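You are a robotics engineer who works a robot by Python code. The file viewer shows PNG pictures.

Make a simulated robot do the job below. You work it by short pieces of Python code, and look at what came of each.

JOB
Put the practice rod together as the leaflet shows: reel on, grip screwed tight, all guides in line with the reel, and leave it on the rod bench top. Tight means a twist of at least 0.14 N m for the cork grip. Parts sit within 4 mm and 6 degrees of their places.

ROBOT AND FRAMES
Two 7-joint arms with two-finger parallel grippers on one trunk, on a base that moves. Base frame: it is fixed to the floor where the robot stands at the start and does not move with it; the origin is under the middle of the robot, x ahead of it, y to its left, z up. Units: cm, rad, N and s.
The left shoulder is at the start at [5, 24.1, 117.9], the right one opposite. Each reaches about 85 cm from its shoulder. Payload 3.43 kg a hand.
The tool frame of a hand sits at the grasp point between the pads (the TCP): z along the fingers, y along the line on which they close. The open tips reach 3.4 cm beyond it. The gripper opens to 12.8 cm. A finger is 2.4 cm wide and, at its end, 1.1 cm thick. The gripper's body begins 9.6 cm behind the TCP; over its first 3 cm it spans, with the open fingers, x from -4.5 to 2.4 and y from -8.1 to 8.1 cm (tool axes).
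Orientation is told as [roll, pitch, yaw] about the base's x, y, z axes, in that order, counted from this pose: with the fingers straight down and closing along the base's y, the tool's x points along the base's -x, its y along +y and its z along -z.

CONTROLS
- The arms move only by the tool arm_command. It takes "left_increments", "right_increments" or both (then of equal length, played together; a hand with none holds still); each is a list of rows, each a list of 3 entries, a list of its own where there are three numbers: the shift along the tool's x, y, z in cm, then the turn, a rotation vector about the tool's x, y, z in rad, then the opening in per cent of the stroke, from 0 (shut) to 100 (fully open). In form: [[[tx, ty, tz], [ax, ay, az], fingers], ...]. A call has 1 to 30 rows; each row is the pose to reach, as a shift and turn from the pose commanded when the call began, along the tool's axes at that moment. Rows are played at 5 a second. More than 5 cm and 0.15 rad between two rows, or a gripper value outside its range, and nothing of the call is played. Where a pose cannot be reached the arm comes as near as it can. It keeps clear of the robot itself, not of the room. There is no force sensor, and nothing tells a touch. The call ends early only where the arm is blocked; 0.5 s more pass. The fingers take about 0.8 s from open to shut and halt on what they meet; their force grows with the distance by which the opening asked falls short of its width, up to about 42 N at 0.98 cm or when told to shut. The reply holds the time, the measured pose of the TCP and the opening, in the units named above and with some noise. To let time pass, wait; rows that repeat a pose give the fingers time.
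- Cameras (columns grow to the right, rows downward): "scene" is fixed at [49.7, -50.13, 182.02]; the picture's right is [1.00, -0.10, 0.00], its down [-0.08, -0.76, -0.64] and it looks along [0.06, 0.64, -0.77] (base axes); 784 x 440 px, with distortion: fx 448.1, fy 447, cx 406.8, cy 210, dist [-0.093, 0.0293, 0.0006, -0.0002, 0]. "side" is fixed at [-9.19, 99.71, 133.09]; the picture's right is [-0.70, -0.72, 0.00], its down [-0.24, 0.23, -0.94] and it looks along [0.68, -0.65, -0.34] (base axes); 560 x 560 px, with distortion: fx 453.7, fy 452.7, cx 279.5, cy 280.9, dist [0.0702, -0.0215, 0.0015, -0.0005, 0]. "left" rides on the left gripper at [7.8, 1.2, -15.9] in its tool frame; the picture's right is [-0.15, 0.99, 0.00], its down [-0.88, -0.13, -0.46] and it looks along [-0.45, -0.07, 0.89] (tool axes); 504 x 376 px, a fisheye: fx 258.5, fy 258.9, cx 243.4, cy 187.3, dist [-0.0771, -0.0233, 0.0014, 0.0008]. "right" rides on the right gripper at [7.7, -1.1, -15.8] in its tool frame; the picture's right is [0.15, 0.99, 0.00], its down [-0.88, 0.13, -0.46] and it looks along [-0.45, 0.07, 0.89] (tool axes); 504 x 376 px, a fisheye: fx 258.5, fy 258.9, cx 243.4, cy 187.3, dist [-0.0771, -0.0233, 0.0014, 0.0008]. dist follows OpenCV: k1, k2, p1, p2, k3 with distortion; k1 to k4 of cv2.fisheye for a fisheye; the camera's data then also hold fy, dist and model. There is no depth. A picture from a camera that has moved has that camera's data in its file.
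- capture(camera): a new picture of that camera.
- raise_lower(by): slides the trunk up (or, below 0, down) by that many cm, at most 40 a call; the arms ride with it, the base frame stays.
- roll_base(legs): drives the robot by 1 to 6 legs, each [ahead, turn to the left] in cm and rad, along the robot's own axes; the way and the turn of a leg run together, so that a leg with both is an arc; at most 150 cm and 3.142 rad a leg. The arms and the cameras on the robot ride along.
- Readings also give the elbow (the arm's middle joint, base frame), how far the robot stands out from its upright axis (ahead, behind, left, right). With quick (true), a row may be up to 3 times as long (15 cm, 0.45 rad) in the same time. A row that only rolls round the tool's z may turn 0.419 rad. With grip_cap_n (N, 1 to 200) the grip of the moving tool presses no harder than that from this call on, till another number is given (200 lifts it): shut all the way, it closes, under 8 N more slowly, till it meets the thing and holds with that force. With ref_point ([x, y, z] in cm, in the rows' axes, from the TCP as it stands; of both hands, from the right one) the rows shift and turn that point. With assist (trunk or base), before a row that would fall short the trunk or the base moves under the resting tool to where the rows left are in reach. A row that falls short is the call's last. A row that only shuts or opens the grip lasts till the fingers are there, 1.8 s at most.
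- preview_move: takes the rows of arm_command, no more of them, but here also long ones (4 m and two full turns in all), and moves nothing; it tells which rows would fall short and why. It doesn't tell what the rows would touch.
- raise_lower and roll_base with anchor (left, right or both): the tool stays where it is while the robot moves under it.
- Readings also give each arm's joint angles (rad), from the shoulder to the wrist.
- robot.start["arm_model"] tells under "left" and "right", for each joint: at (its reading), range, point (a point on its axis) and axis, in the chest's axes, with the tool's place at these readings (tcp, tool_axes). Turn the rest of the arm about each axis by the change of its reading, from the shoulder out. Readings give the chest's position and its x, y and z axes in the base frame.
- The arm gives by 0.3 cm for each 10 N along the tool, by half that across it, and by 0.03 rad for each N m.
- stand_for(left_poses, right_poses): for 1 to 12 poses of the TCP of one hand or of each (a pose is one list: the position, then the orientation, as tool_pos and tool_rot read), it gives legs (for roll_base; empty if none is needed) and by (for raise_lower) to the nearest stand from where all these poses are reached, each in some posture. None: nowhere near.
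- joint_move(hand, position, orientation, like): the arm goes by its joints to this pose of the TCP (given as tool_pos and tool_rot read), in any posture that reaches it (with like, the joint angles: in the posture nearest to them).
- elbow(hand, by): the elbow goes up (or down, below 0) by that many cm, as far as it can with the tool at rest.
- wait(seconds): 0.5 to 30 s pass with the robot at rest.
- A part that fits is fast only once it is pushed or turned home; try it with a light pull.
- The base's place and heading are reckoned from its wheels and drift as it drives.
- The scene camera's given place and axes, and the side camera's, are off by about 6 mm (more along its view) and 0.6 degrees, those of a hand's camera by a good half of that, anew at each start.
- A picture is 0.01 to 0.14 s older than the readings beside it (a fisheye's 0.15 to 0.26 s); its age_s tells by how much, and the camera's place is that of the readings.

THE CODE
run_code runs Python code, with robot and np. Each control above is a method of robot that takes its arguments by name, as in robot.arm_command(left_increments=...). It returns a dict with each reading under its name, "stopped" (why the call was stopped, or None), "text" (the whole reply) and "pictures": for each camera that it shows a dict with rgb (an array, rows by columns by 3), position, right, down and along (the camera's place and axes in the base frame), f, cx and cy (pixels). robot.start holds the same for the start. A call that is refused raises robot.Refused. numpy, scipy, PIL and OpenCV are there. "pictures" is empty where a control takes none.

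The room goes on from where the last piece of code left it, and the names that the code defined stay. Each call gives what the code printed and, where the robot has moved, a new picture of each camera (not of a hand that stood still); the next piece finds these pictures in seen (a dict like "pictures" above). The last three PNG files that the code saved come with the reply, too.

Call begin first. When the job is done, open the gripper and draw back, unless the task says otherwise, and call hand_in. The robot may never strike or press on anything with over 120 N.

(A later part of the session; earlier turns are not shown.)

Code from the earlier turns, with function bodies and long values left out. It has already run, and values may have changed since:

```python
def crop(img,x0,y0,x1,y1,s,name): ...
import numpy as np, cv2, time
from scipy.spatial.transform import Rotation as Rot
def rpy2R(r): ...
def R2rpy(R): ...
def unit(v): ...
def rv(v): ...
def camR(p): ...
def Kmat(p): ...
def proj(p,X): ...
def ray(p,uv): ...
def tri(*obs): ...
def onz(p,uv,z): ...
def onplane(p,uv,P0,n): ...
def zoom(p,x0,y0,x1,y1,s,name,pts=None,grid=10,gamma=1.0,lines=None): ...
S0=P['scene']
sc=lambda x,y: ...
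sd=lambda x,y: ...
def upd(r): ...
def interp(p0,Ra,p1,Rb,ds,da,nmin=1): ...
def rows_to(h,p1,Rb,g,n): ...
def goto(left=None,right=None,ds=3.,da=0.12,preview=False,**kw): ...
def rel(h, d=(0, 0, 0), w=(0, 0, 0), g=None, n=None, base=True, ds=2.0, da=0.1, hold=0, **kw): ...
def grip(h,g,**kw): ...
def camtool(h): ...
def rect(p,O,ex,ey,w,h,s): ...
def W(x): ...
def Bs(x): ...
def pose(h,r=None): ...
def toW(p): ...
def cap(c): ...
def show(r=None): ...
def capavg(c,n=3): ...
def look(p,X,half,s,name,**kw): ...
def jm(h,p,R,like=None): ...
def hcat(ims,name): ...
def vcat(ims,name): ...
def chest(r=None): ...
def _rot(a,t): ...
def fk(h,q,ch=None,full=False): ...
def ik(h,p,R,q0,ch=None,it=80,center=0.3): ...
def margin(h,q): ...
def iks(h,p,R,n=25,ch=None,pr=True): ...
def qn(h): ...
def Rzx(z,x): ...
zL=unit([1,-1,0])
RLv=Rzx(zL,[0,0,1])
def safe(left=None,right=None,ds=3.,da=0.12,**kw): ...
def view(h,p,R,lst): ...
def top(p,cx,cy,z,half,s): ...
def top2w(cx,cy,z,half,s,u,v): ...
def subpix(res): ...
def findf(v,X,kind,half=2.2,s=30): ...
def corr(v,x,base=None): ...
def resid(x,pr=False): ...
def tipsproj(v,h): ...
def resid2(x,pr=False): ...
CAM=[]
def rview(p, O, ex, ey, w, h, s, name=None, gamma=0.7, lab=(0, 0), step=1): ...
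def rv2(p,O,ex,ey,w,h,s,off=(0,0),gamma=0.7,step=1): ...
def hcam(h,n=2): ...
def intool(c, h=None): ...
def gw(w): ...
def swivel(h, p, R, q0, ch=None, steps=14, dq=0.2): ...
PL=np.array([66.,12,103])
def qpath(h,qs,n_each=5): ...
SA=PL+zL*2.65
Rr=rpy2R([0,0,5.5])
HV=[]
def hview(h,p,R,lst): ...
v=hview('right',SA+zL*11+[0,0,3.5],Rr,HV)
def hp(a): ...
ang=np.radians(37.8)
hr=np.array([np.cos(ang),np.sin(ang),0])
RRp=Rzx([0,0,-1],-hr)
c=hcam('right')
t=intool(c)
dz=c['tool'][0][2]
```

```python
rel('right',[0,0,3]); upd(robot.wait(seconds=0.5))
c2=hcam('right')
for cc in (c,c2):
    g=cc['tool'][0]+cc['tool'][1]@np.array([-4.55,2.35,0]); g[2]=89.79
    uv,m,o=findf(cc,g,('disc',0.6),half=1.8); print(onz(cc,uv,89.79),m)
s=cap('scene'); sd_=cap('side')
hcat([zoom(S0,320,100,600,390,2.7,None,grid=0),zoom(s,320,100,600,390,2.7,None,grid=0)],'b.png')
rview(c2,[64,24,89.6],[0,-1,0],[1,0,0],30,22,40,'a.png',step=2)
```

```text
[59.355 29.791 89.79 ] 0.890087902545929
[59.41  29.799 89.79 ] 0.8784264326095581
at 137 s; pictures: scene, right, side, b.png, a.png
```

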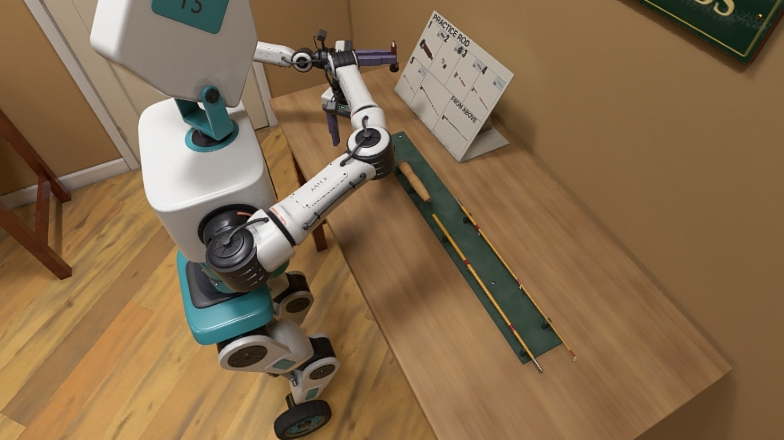

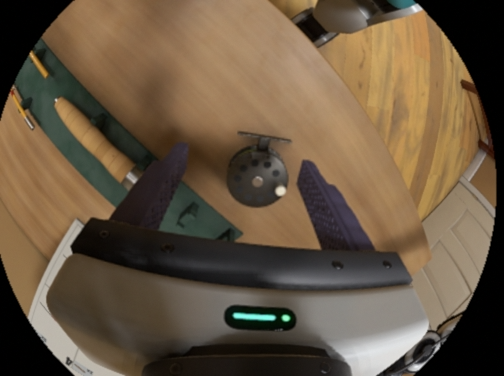

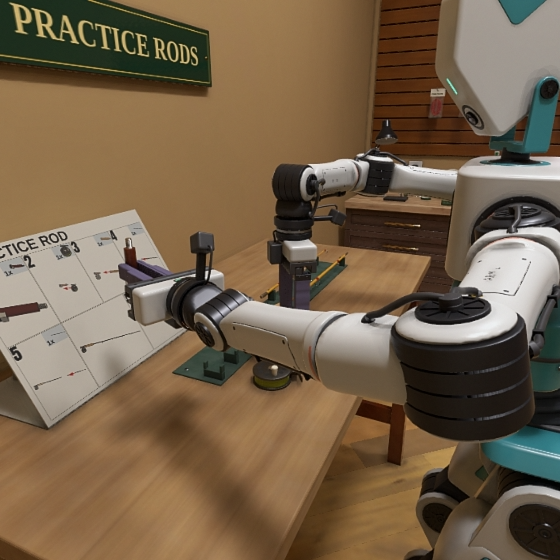

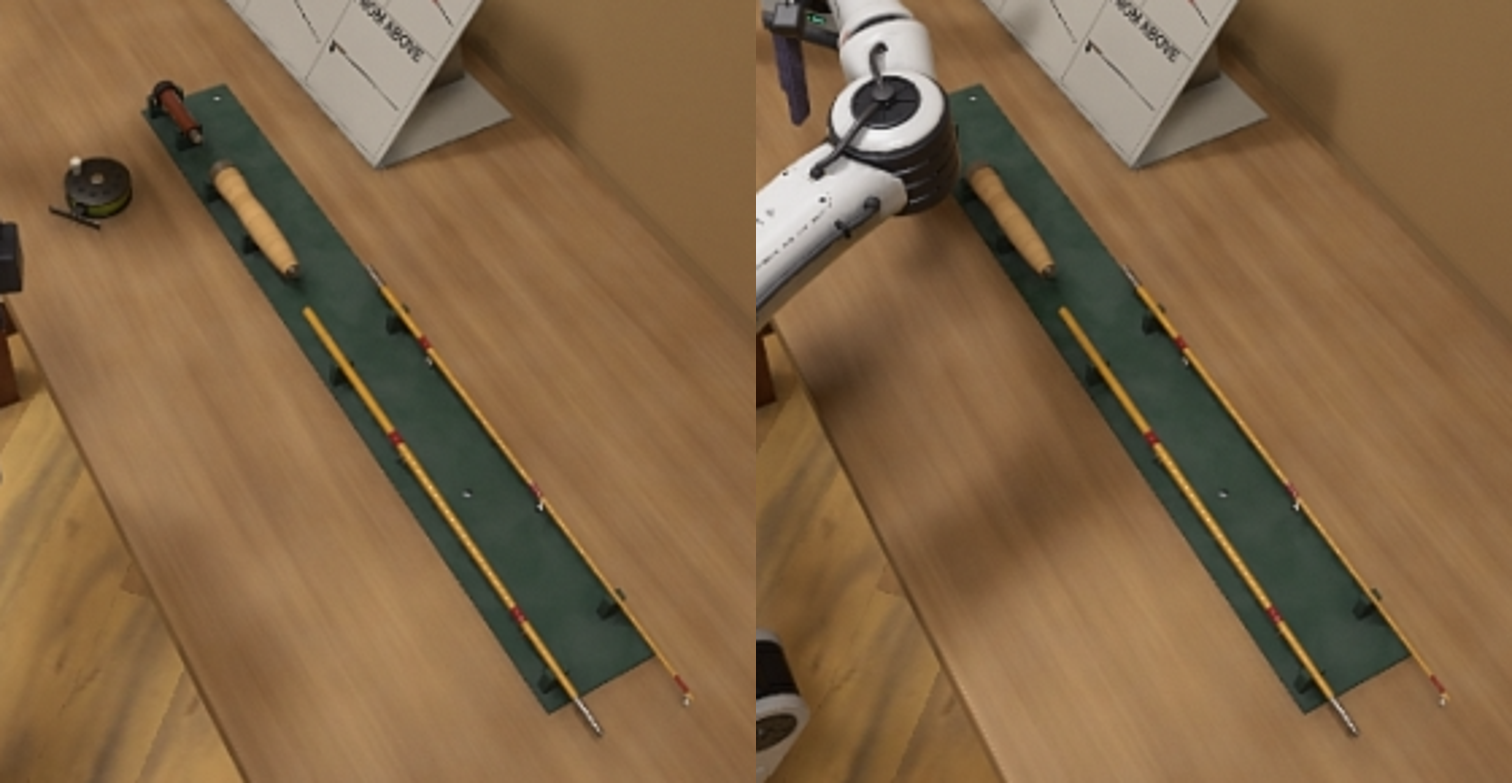

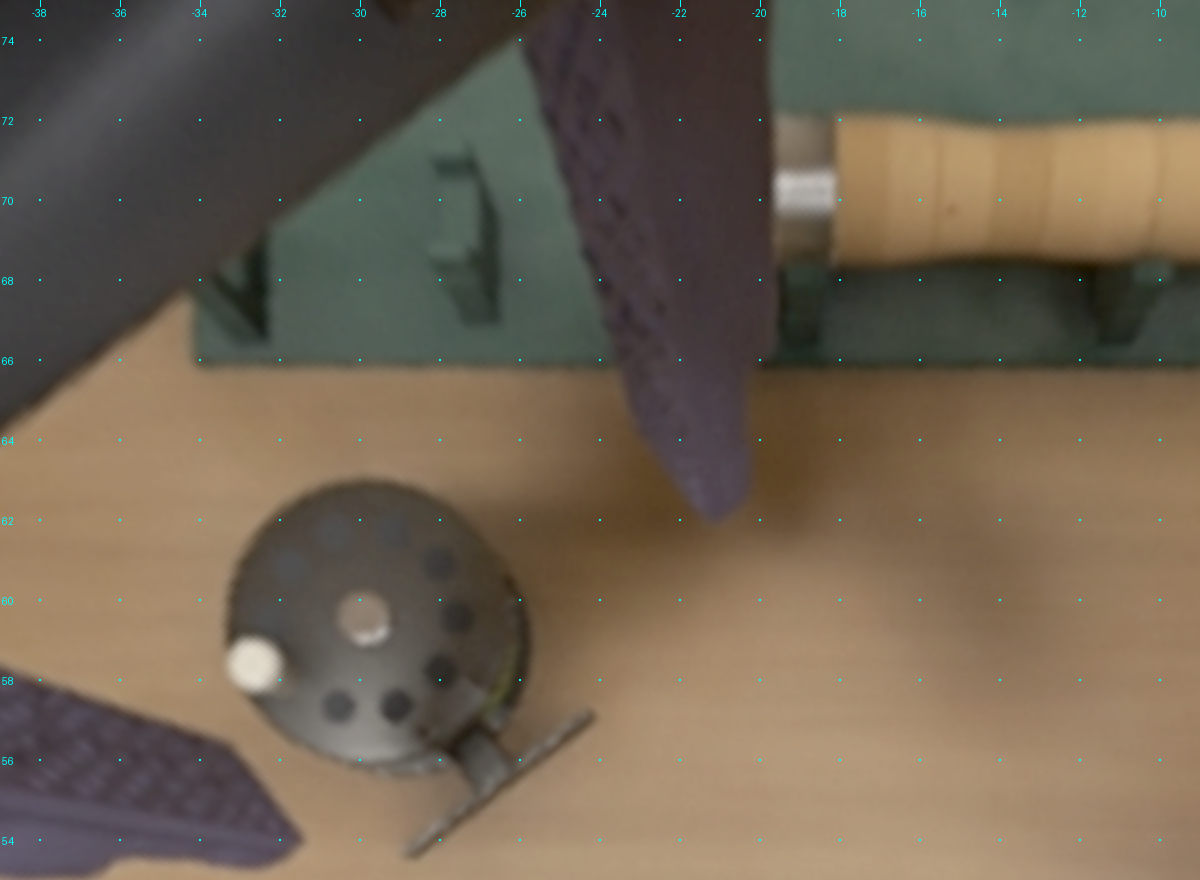

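```python
safe(left=([74,53,112],Rzx([0.95,-0.3,0],[0,0,1])))
safe(right=([59.38,29.8,98],RRp,gw(10))); upd(robot.wait(seconds=0.5)); show()
c=hcam('right'); print(c['tool'][0])
t=intool(c); dz=c['tool'][0][2]
hcat([rview(t,[1,0,dz-89.6],[0,-1,0],[1,0,0],12,11,64),rview(t,[1,0,dz-88.3],[0,-1,0],[1,0,0],12,11,64)],'a.png')
```

```text
off left [ 0.117  0.269 -0.2  ] 0.006
PREVIEW: right hand would fall short: row 1, 2 (row 1: the arm would meet the robot's body; short by 1.6 cm and 0.0 rad; no clear posture reaches the last pose from here; it does with the tool turned by [0.262, 0.07, 0.0] rad about the base axes; with assist the robot looks for a place from which the rows are in reach)
t 138.6 stopped None chest [ 17.894  10.086 117.51 ]
  left [ 74.1   53.26 111.81] [-0.093  1.567  2.744] w 1.62 q [ 1.31  1.68 -1.52  1.89 -1.96 -0.21  0.34] elb [ 23.  65. 118.]
  right [57.28 25.28 99.49] [ 0.    -0.003  0.66 ] w 9.5 q [ 1.71 -0.27 -1.55  1.18 -1.44  1.61 -2.36] elb [ 51.  -4. 122.]
[57.302 25.257 99.486]
at 139 s; pictures: scene, left, side, a.png
```

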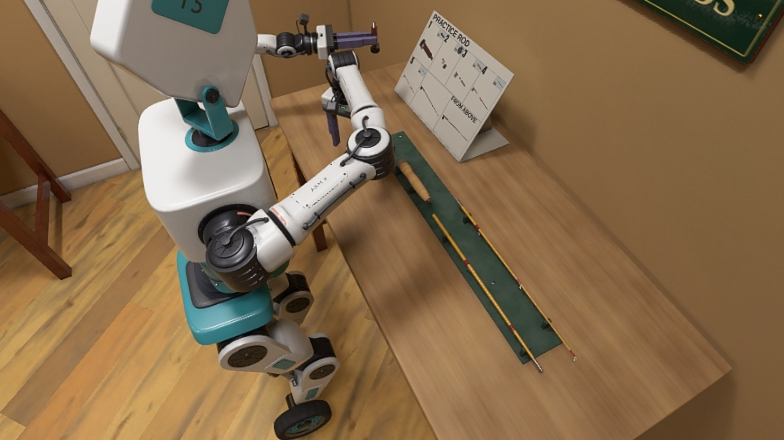

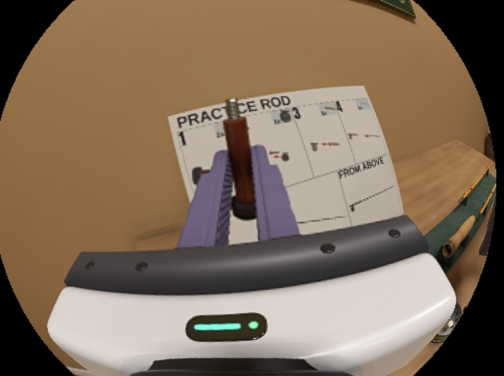

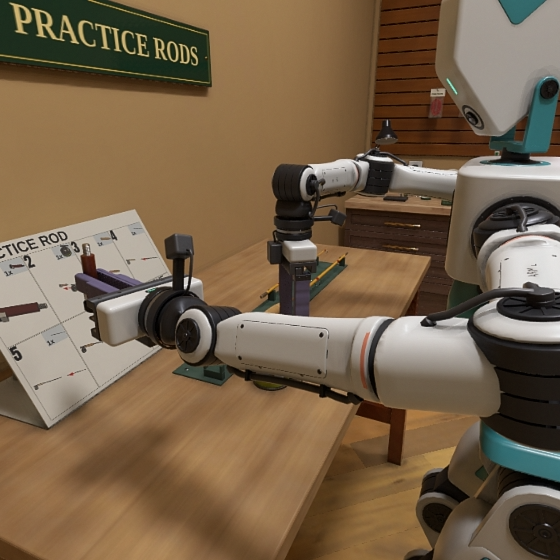

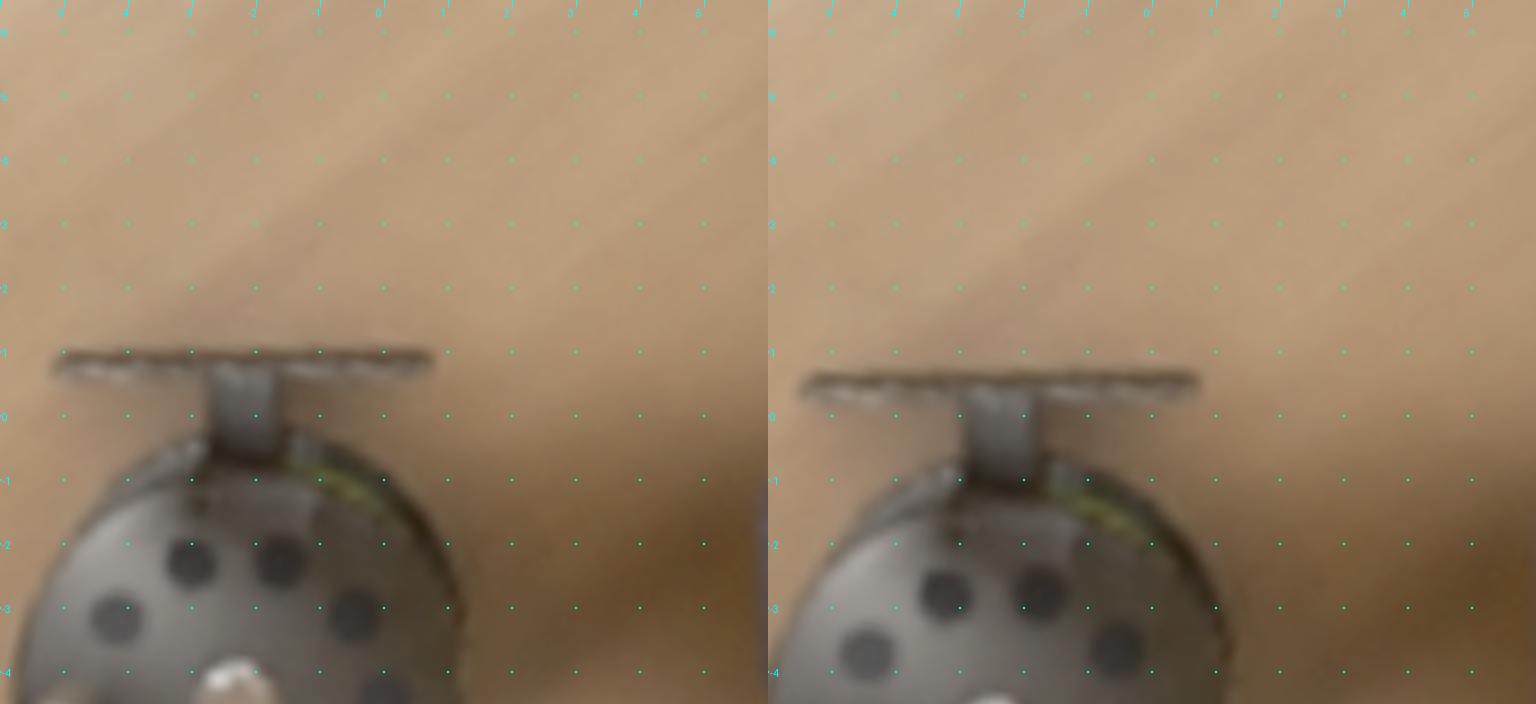

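```python
rel('right',[0,-3,3])
r=upd(robot.roll_base(legs=[[0,0.22]])); show()
safe(right=([59.38,29.8,98.5],RRp,gw(10))); upd(robot.wait(seconds=0.5)); show()
c=hcam('right'); print(c['tool'][0])
t=intool(c); dz=c['tool'][0][2]
hcat([rview(t,[1,0,dz-89.6],[0,-1,0],[1,0,0],12,11,64),rview(t,[1,0,dz-88.3],[0,-1,0],[1,0,0],12,11,64)],'a.png')
```

```text
t 140.8 stopped None chest [ 17.937  10.059 117.51 ]
  left [ 63.42  64.32 111.72] [-0.155  1.566  2.898] w 1.62 q [ 1.31  1.68 -1.52  1.89 -1.95 -0.21  0.33] elb [ 10.  65. 118.]
  right [ 53.72  30.49 102.64] [ 0.001 -0.001  0.88 ] w 9.5 q [ 1.76 -0.18 -1.5   1.3  -1.4   1.66 -2.33] elb [ 56.   1. 123.]
t 142.4 stopped None chest [ 17.898  10.096 117.51 ]
  left [ 63.42  64.39 111.77] [-0.095  1.567  2.958] w 1.62 q [ 1.31  1.68 -1.52  1.89 -1.95 -0.21  0.33] elb [ 10.  65. 118.]
  right [59.36 29.86 98.35] [-0.001  0.005  0.663] w 10.01 q [ 1.69 -0.15 -1.57  1.16 -1.45  1.6  -2.29] elb [ 56.   0. 121.]
[59.363 29.85  98.359]
at 142 s; pictures: scene, right, left, side, a.png
```

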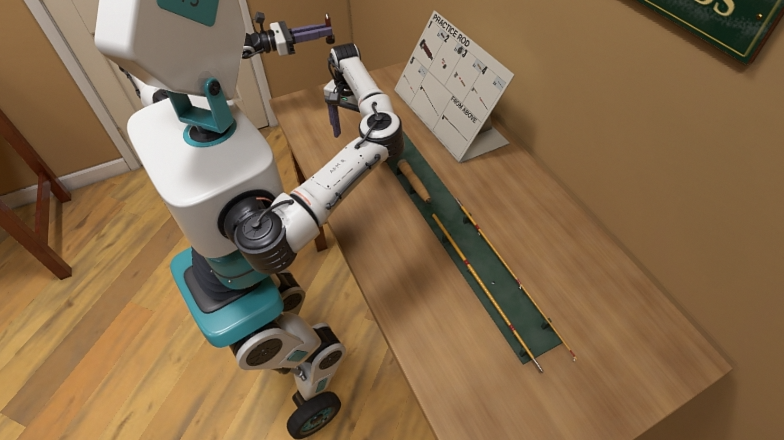

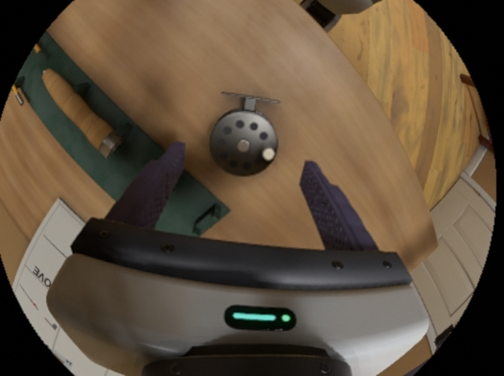

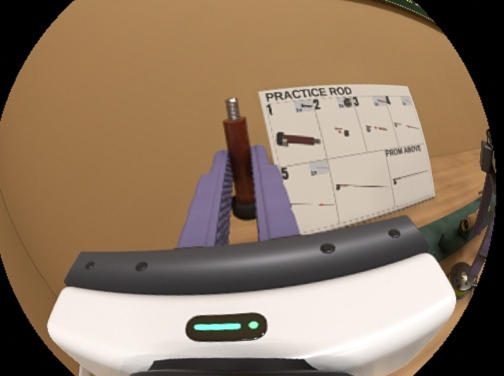

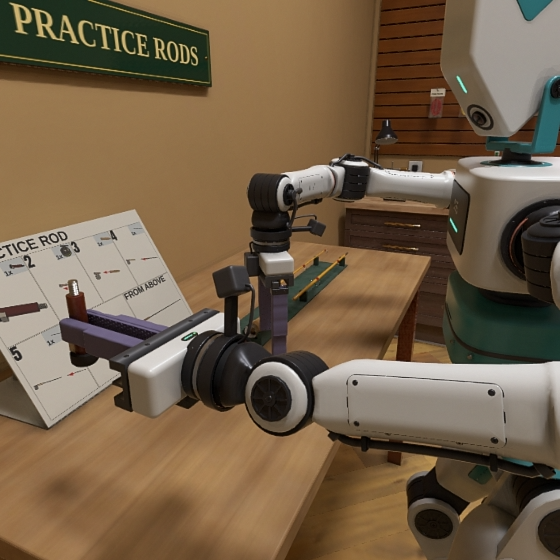

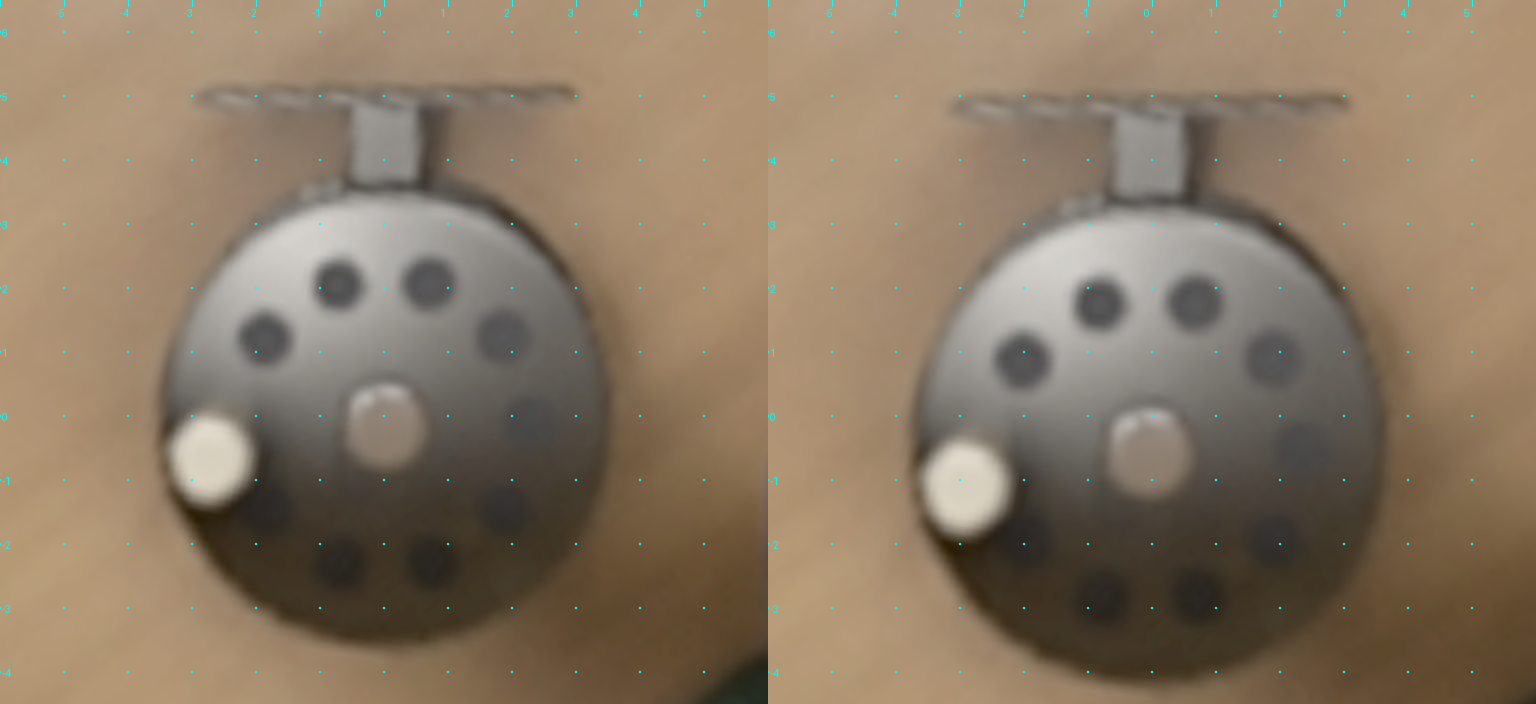

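```python
rel('right',[0.06,0.0,-4],ds=1.5); c=hcam('right'); print(c['tool'][0])
g=c['tool'][0].copy(); g[2]=89.79
uv,m,o=findf(c,g,('disc',0.6),half=1.8); X=onz(c,uv,89.79); print(X,m)
if m>0.6 and np.linalg.norm((X-g)[:2])<0.5:
    rel('right',[X[0]-g[0],X[1]-g[1],90.8-c['tool'][0][2]],ds=1.0); upd(robot.wait(seconds=0.5))
show(); c=hcam('right'); t=intool(c)
rview(t,[1,0,2.5],[0,-1,0],[1,0,0],14,11,64,'a.png')
```

```text
[59.445 29.919 94.439]
[59.311 29.855 89.79 ] 0.6610385775566101
t 145.0 stopped None chest [ 17.898  10.096 117.51 ]
  left [ 63.42  64.39 111.77] [-0.092  1.567  2.962] w 1.62 q [ 1.31  1.68 -1.52  1.89 -1.95 -0.21  0.33] elb [ 10.  65. 118.]
  right [59.13 29.71 90.72] [-0.001  0.005  0.663] w 10.01 q [ 1.56 -0.15 -1.67  1.18 -1.54  1.48 -2.28] elb [ 56.   0. 117.]
at 145 s; pictures: scene, right, side, a.png
```

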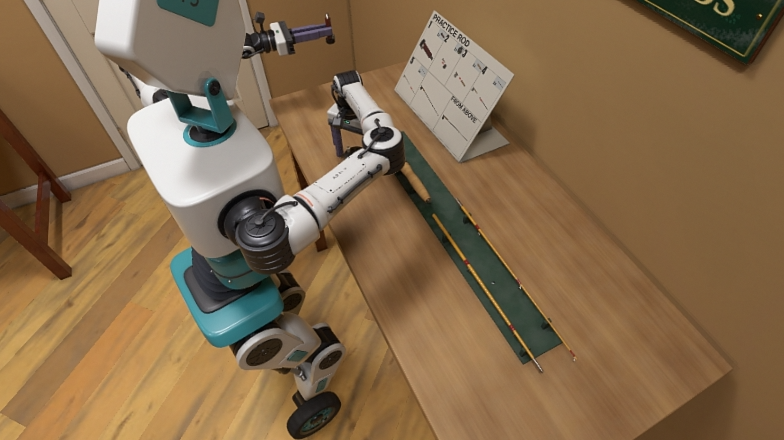

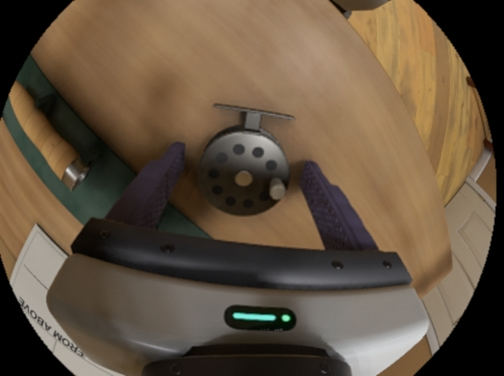

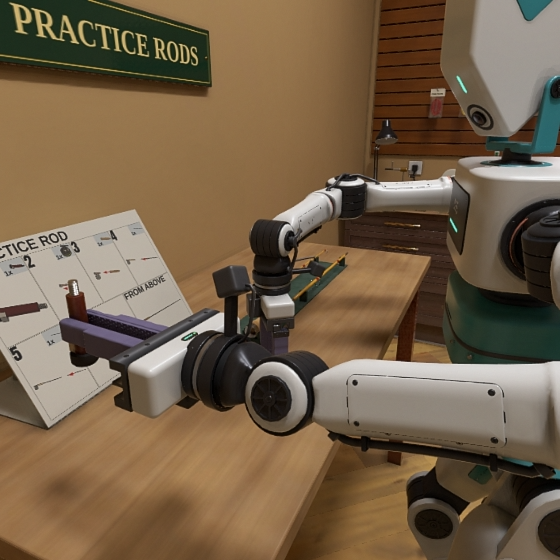

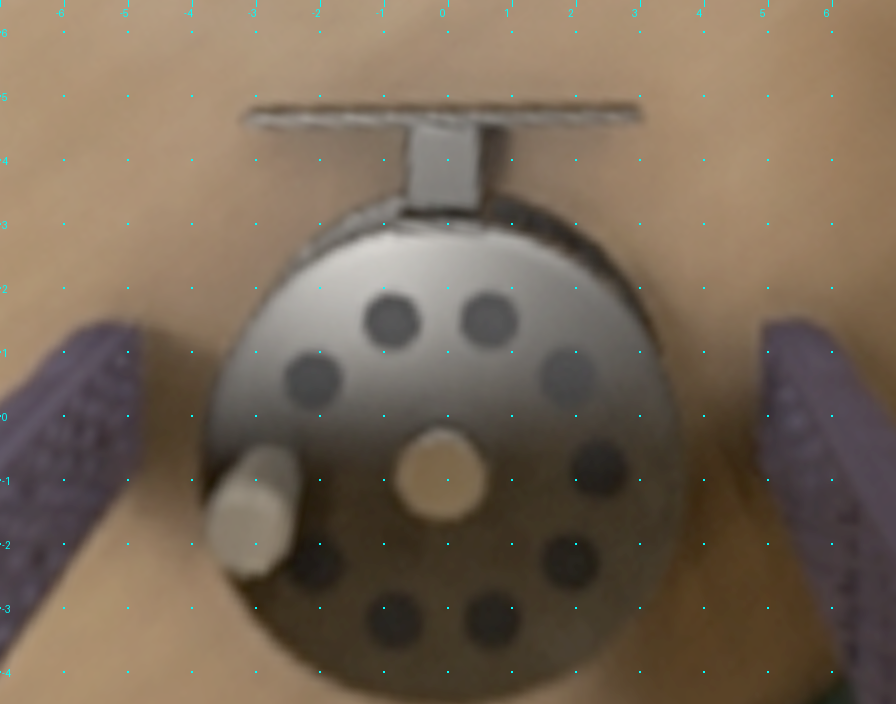

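```python
grip('right',0,grip_cap_n=35); c1=hcam('right'); print(c1['tool'][0]); ZR_grasp=c1['tool'][0][2]
rel('right',[0,0,3],ds=1); rel('right',[0,-4,10]); upd(robot.wait(seconds=0.5)); show()
c2=hcam('right')
hcat([rview(intool(c),[1,0,2.45],[0,-1,0],[1,0,0],11,11,64) for c in (c1,c2)],'a.png')
```

```text
right width 7.13
[59.231 29.75  90.74 ]
t 150.0 stopped None chest [ 17.898  10.096 117.51 ]
  left [ 63.44  64.38 111.74] [-0.08   1.569  2.974] w 1.62 q [ 1.31  1.68 -1.52  1.89 -1.95 -0.21  0.33] elb [ 10.  65. 118.]
  right [ 59.27  25.82 103.81] [0.    0.    0.664] w 7.13 q [ 1.77 -0.02 -1.5   1.32 -1.39  1.68 -2.25] elb [ 57.  -4. 124.]
at 150 s; pictures: scene, right, side, a.png
```

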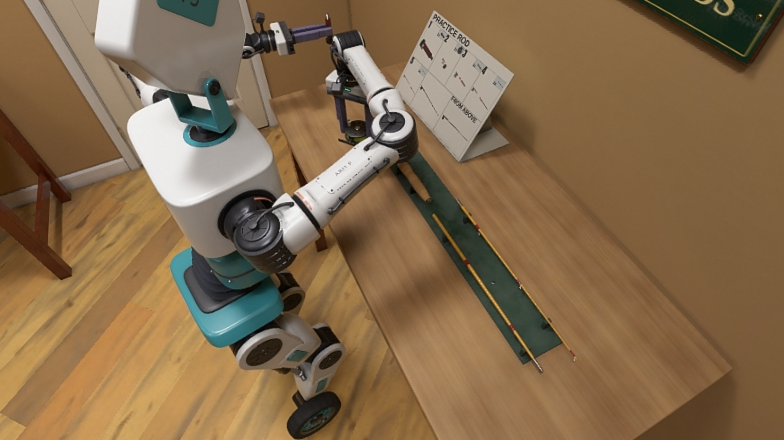

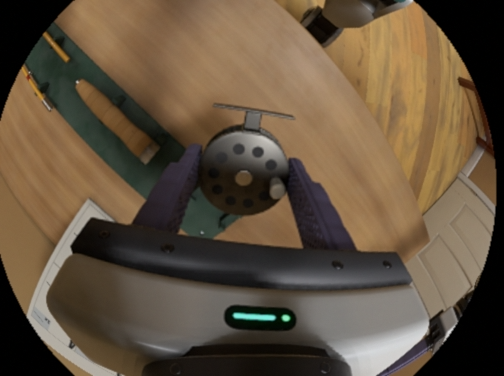

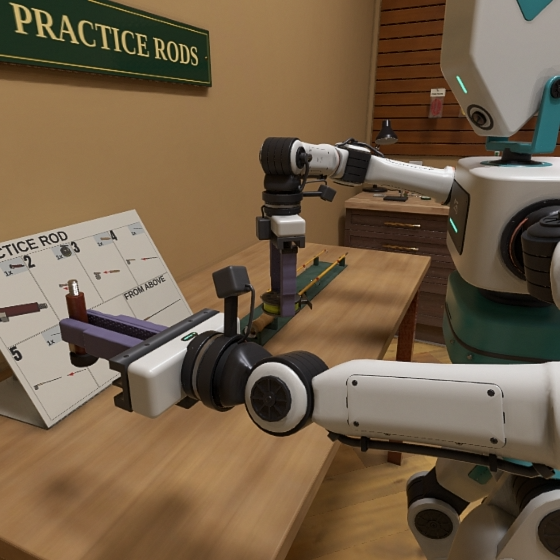

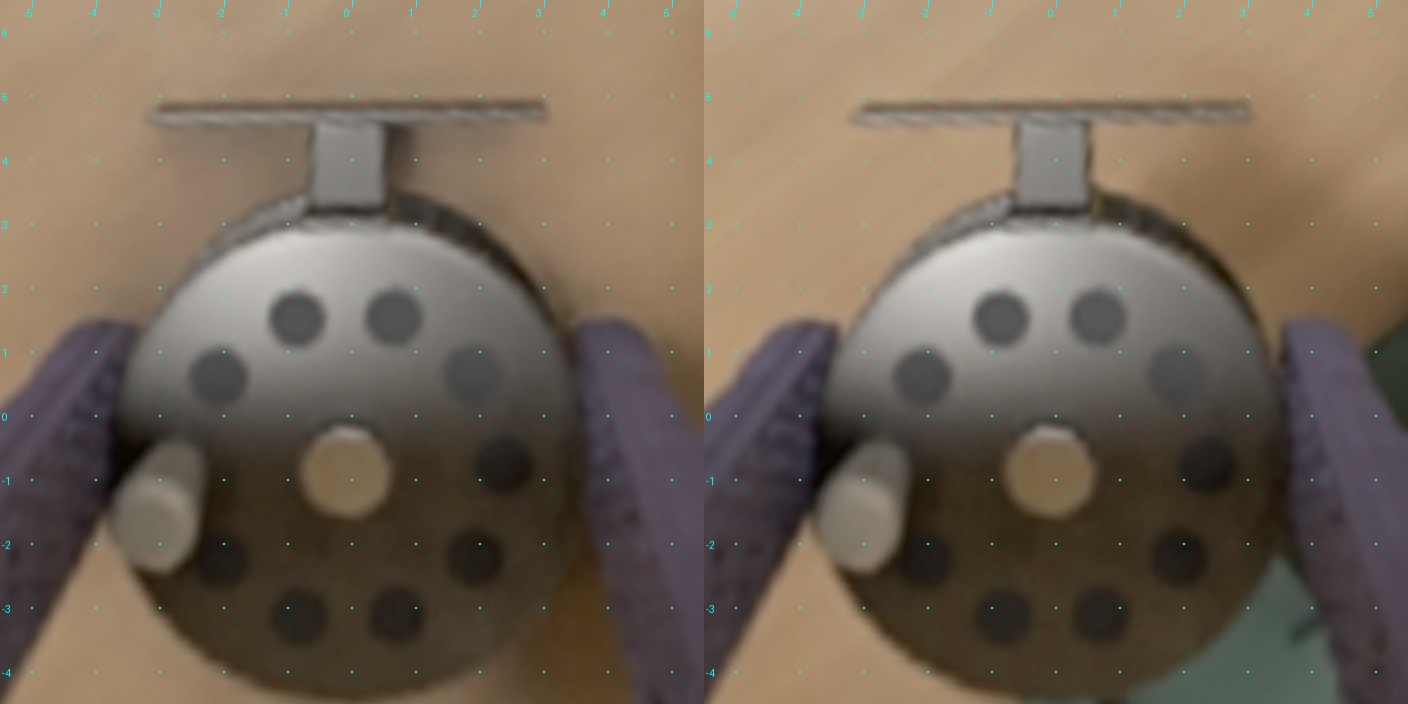

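```python
zL=np.array([np.cos(-0.62),np.sin(-0.62),0]); RLv=Rzx(zL,[0,0,1]); PL=np.array([65.,20,104])
M_LR=np.array([[0,0,-1],[1,0,0],[0,-1,0.]]).T
RRi=RLv@M_LR; pRi=PL+RLv@np.array([1.9,2.45,8.48+5])
print(pRi,RRi.T)
q,e=ik('right',pRi,RRi,[1.4,0.92,-1.88,2.07,-0.96,-0.53,-2.43],center=0); print(q,e,qn('right'))
q0=qn('right')
for s_ in np.linspace(0,1,6):
    f=fk('right',q0+(q-q0)*s_,full=True); print(f[0].round(1),f[1][:,2].round(2),f[2][3].round(0))
rows=qpath('right',[q],26); print(robot.preview_move(right_increments=rows)['text'])
print(iks('left',PL,RLv,n=10))
```

```text
[ 74.548  10.174 105.9  ] [[-0.814  0.581  0.   ]
 [ 0.     0.     1.   ]
 [ 0.581  0.814  0.   ]]
[ 1.442  1.074 -1.817  2.039 -1.055 -0.384 -2.274] 2.5264296097657173e-05 [ 1.772 -0.019 -1.504  1.319 -1.391  1.681 -2.25 ]
[ 59.2  25.8 103.9] [ 0. -0. -1.] [ 57.  -4. 124.]
[ 61.6  27.3 101.2] [-0.08  0.35 -0.93] [ 58. -11. 122.]
[ 64.1  27.3 100.8] [-0.07  0.66 -0.75] [ 58. -17. 119.]
[ 67.2  24.9 102.1] [ 0.05  0.87 -0.5 ] [ 57. -24. 117.]
[ 71.1  19.4 104.1] [ 0.29  0.93 -0.23] [ 53. -30. 116.]
[ 74.5  10.2 105.9] [ 0.58  0.81 -0.  ] [ 49. -35. 115.]
every row is in reach
   left [ 0.88  0.85 -1.32  2.21 -0.45 -0.48 -1.65] margin 0.30 elbow [ 31.  60. 104.] wrist [ 46.  34. 104.]
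   left [ 0.08  0.13 -0.32  2.21 -2.36  0.76 -0.45] margin 0.30 elbow [22. 39. 87.] wrist [ 46.  34. 104.]
   left [ 0.02 -0.1  -0.19  2.21  0.81 -0.93  2.47] margin 0.30 elbow [21. 32. 87.] wrist [ 46.  34. 104.]
   left [ 1.21  0.86 -1.68  2.21  2.48  0.6   1.86] margin 0.30 elbow [ 33.  61. 110.] wrist [ 46.  34. 104.]
[array([ 0.88 ,  0.845, -1.318,  2.212, -0.451, -0.479, -1.653]), array([ 0.081,  0.13 , -0.318,  2.212, -2.363,  0.76 , -0.451]), array([ 0.022, -0.096, -0.191,  2.212,  0.815, -0.932,  2.467]), array([ 1.21 ,  0.86 , -1.685,  2.212,  2.476,  0.599,  1.859])]
at 150 s; pictures: scene, side
```

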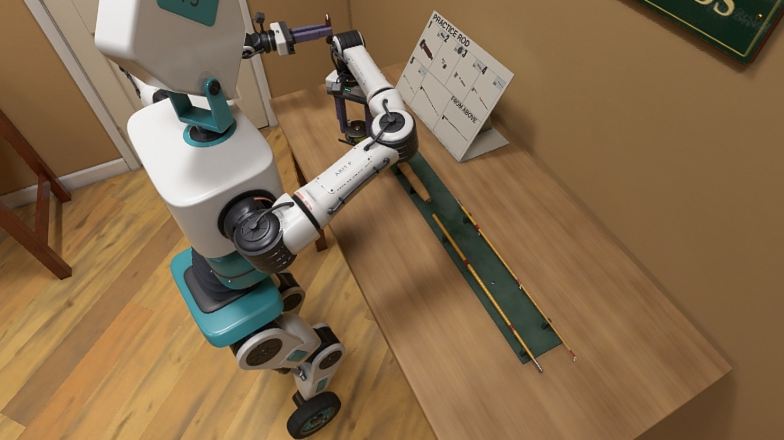

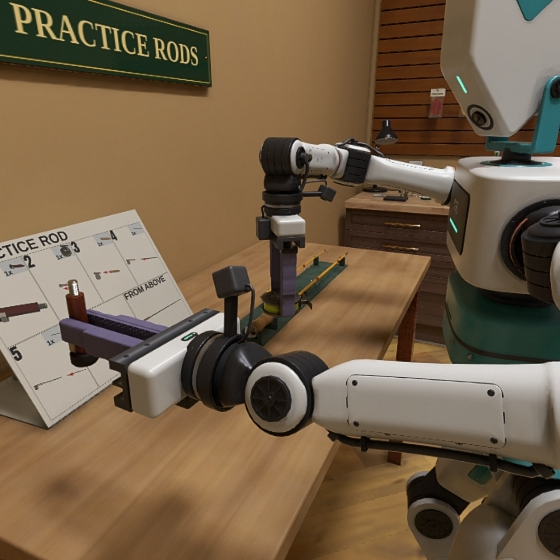

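```python
rel('right',[0,0,2])
r=upd(robot.arm_command(right_increments=qpath('right',[q],28))); print(r['stopped']); show()
safe(right=(pRi,RRi))
safe(left=([66,40,108],Rzx([0.95,-0.3,0],[0,0,1])))
safe(left=(PL,RLv)); upd(robot.wait(seconds=0.5)); show()
def relLR():
    pl,Rl=pose('left'); pr,Rr=pose('right')
    return Rl.T@(pr-pl),Rot.from_matrix(Rl.T@Rr@M_LR.T).as_rotvec()
print(relLR())
cR=hcam('right'); cL=hcam('left')
tR=intool(cR,'left'); print(tR['position'])
hcat([rview(tR,[1,0,5.5],[0,0,1],[1,0,0],12,13,60),rview(intool(cL),[1,0,8.6],[0,1,0],[1,0,0],10,13,60)],'a.png')
```

```text
None
t 156.6 stopped None chest [ 17.901  10.105 117.59 ]
  left [ 63.44  64.38 111.72] [-0.015  1.566  3.043] w 1.62 q [ 1.31  1.68 -1.52  1.89 -1.94 -0.21  0.33] elb [ 10.  65. 118.]
  right [ 74.71  10.   105.77] [ 1.567 -0.003 -0.621] w 7.13 q [ 0.49  0.87 -0.64  2.04 -2.28  0.24 -1.43] elb [ 43. -33. 100.]
t 161.8 stopped None chest [ 17.907  10.092 117.55 ]
  left [ 64.86  20.2  103.93] [-2.963  1.566 -0.434] w 1.62 q [ 1.25  0.86 -1.73  2.22 -0.7  -0.63 -1.24] elb [ 34.  61. 110.]
  right [ 74.42  10.27 105.87] [ 1.574  0.004 -0.624] w 7.13 q [ 0.49  0.87 -0.64  2.04 -2.31  0.24 -1.4 ] elb [ 43. -32. 100.]
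(array([ 1.878,  2.623, 13.538]), array([-0.01 , -0.009,  0.002]))
[ 0.666 19.164  5.447]
at 162 s; pictures: scene, right, left, side, a.png
```

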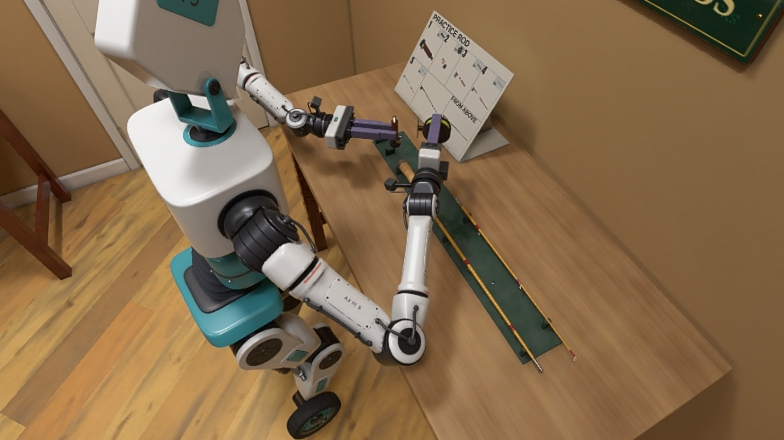

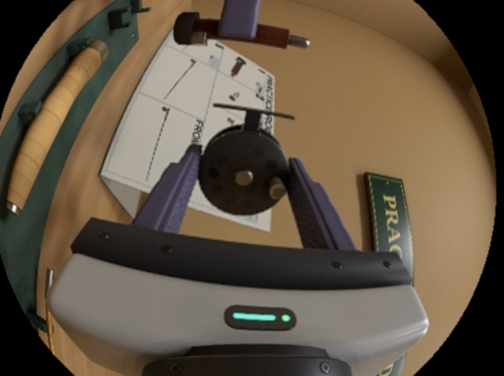

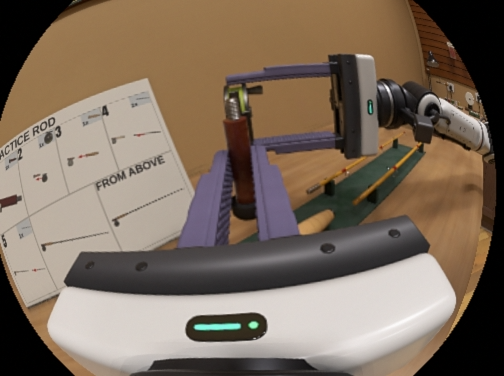

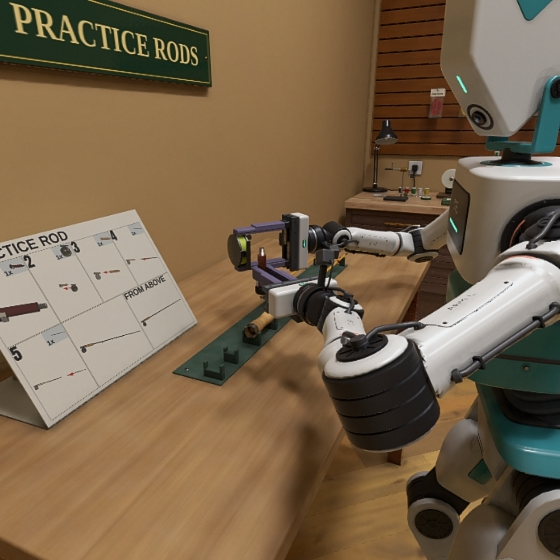

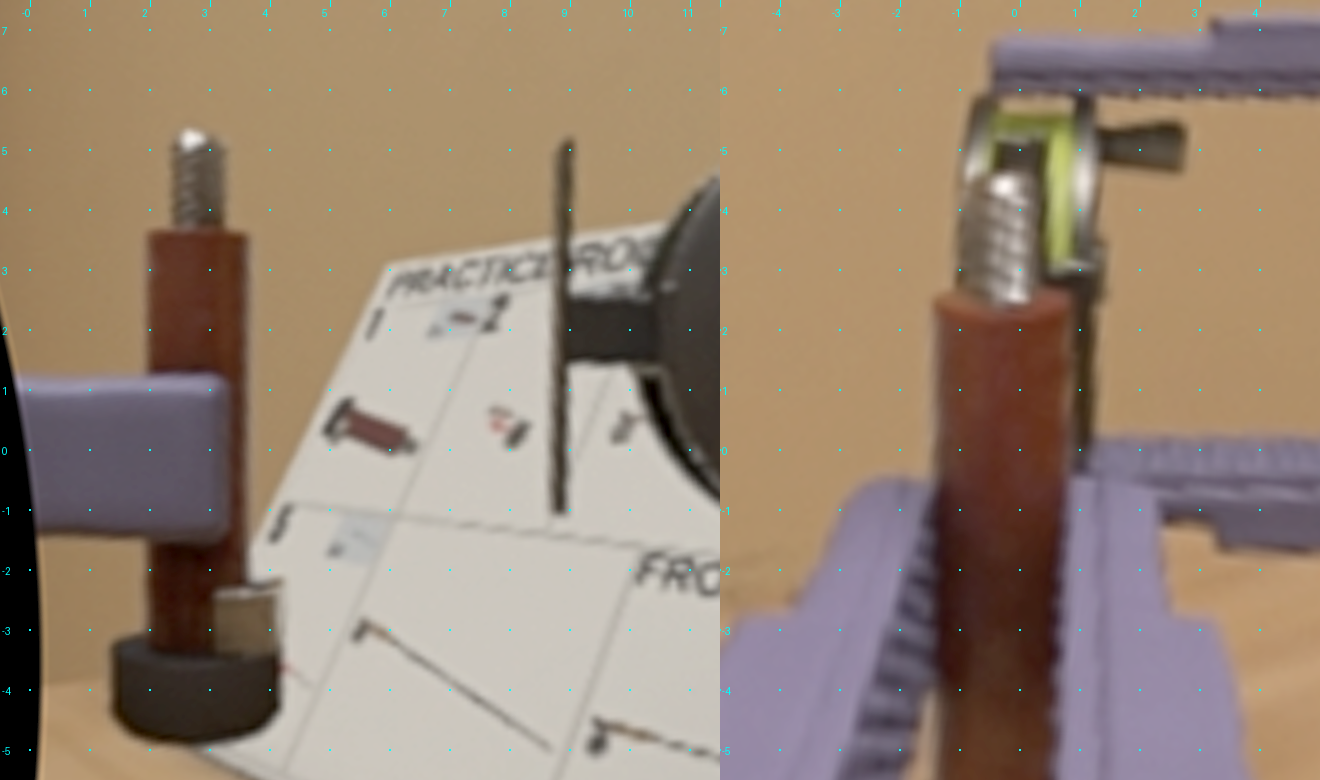

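```python
def relL(d=(0,0,0),w=(0,0,0),ref=None,**kw):
    # move the right hand by d, w given in the left tool's axes
    pl,Rl=pose('left')
    if ref is not None: kw['ref']=pl+Rl@np.array(ref,float)
    return rel('right',Rl@np.array(d,float),Rl@np.array(w,float),**kw)
def both(s=75,h=13,xc=1.5,zf=4.3,name='a.png',gamma=0.7):
    upd(robot.wait(seconds=0.5))
    cR=hcam('right'); cL=hcam('left'); tR=intool(cR,'left'); print('rel',*relLR(),'cam',tR['position'])
    hcat([rview(tR,[xc,0,5],[0,0,1],[1,0,0],10,h,s,gamma=gamma),rview(intool(cL),[xc,0,zf],[0,1,0],[1,0,0],7,h,s,gamma=gamma)],name)
    return cR,cL
relL([3,0,-4.5],[0,0.018,0],ref=[2,0,8.8],ds=1.2)
cR,cL=both(h=14,xc=2)
```

```text
rel [4.939 2.676 9.175] [-0.003  0.007  0.   ] cam [ 3.597 19.235  1.106]
at 164 s; pictures: scene, right, side, a.png
```

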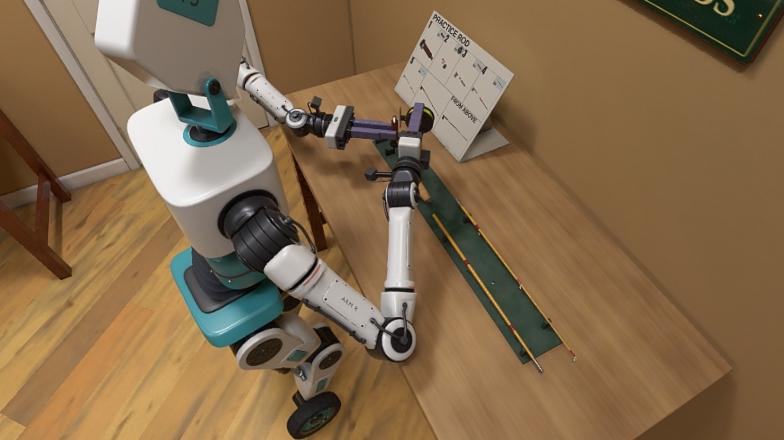

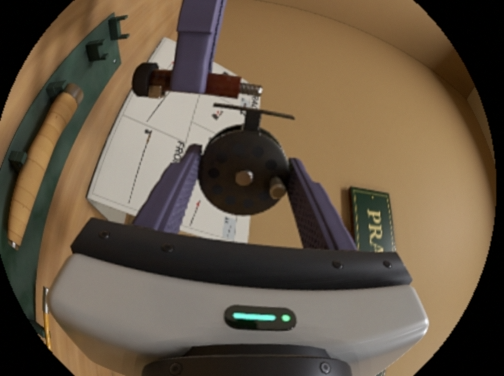

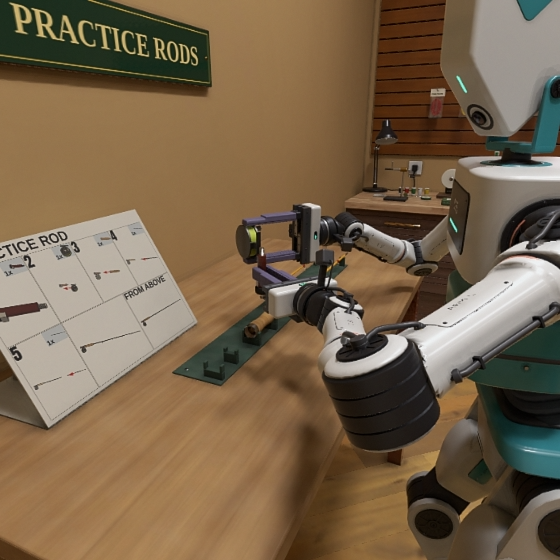

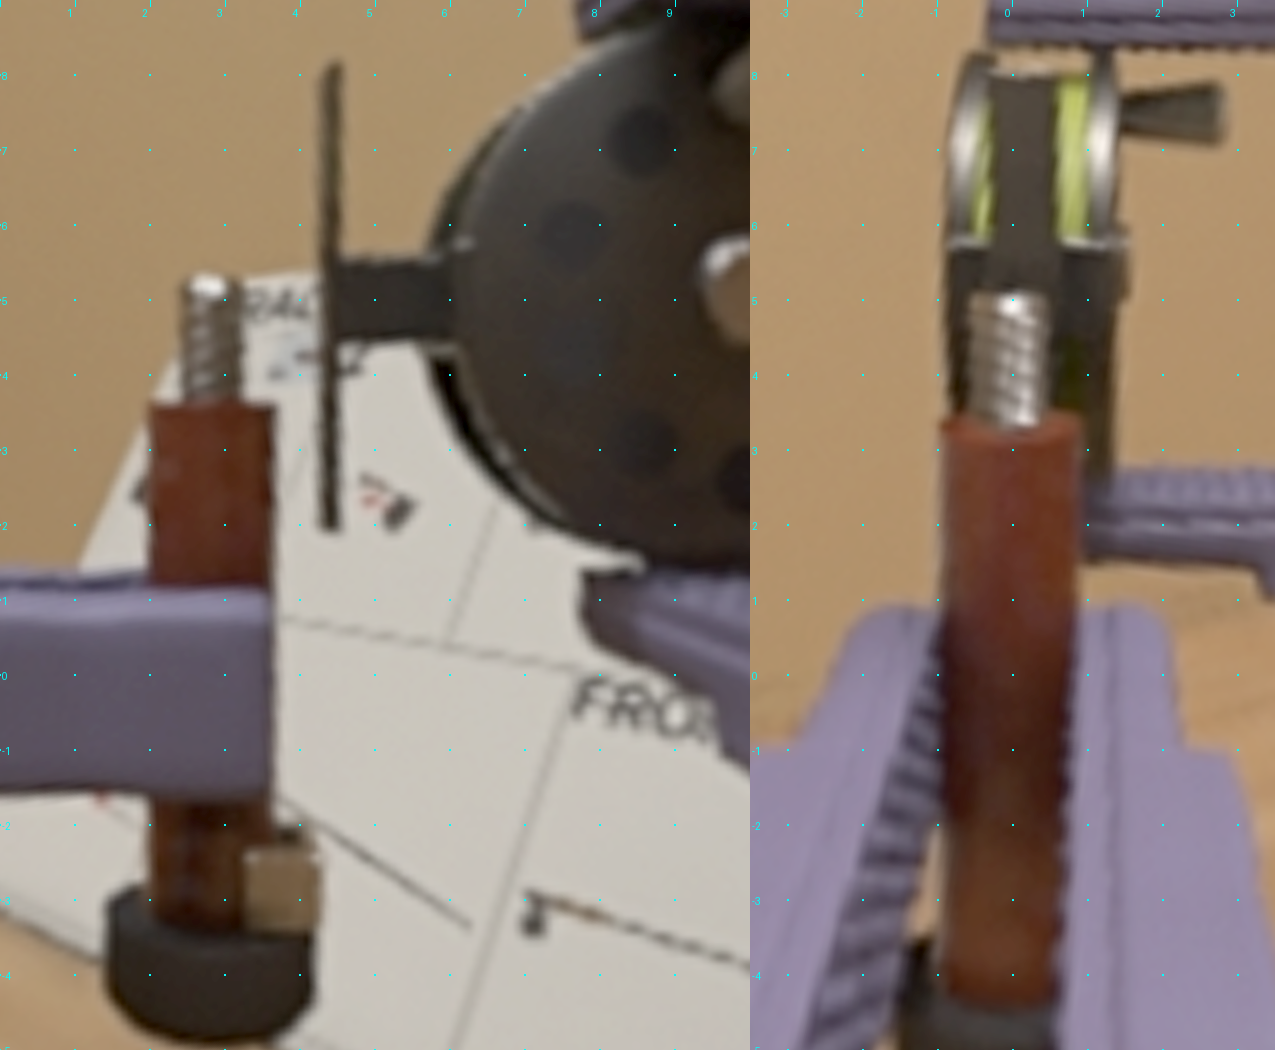

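```python
relL([-2.0,-0.08,-0.35],ds=0.8); relL([-1.7,0,-0.22],ds=0.6)
cR,cL=both(h=11,xc=0.5,zf=3.7,s=90,gamma=0.6)
```

```text
rel [1.401 2.721 8.512] [-0.013  0.01   0.003] cam [-0.014 19.134  0.256]
at 166 s; pictures: scene, right, side, a.png
```

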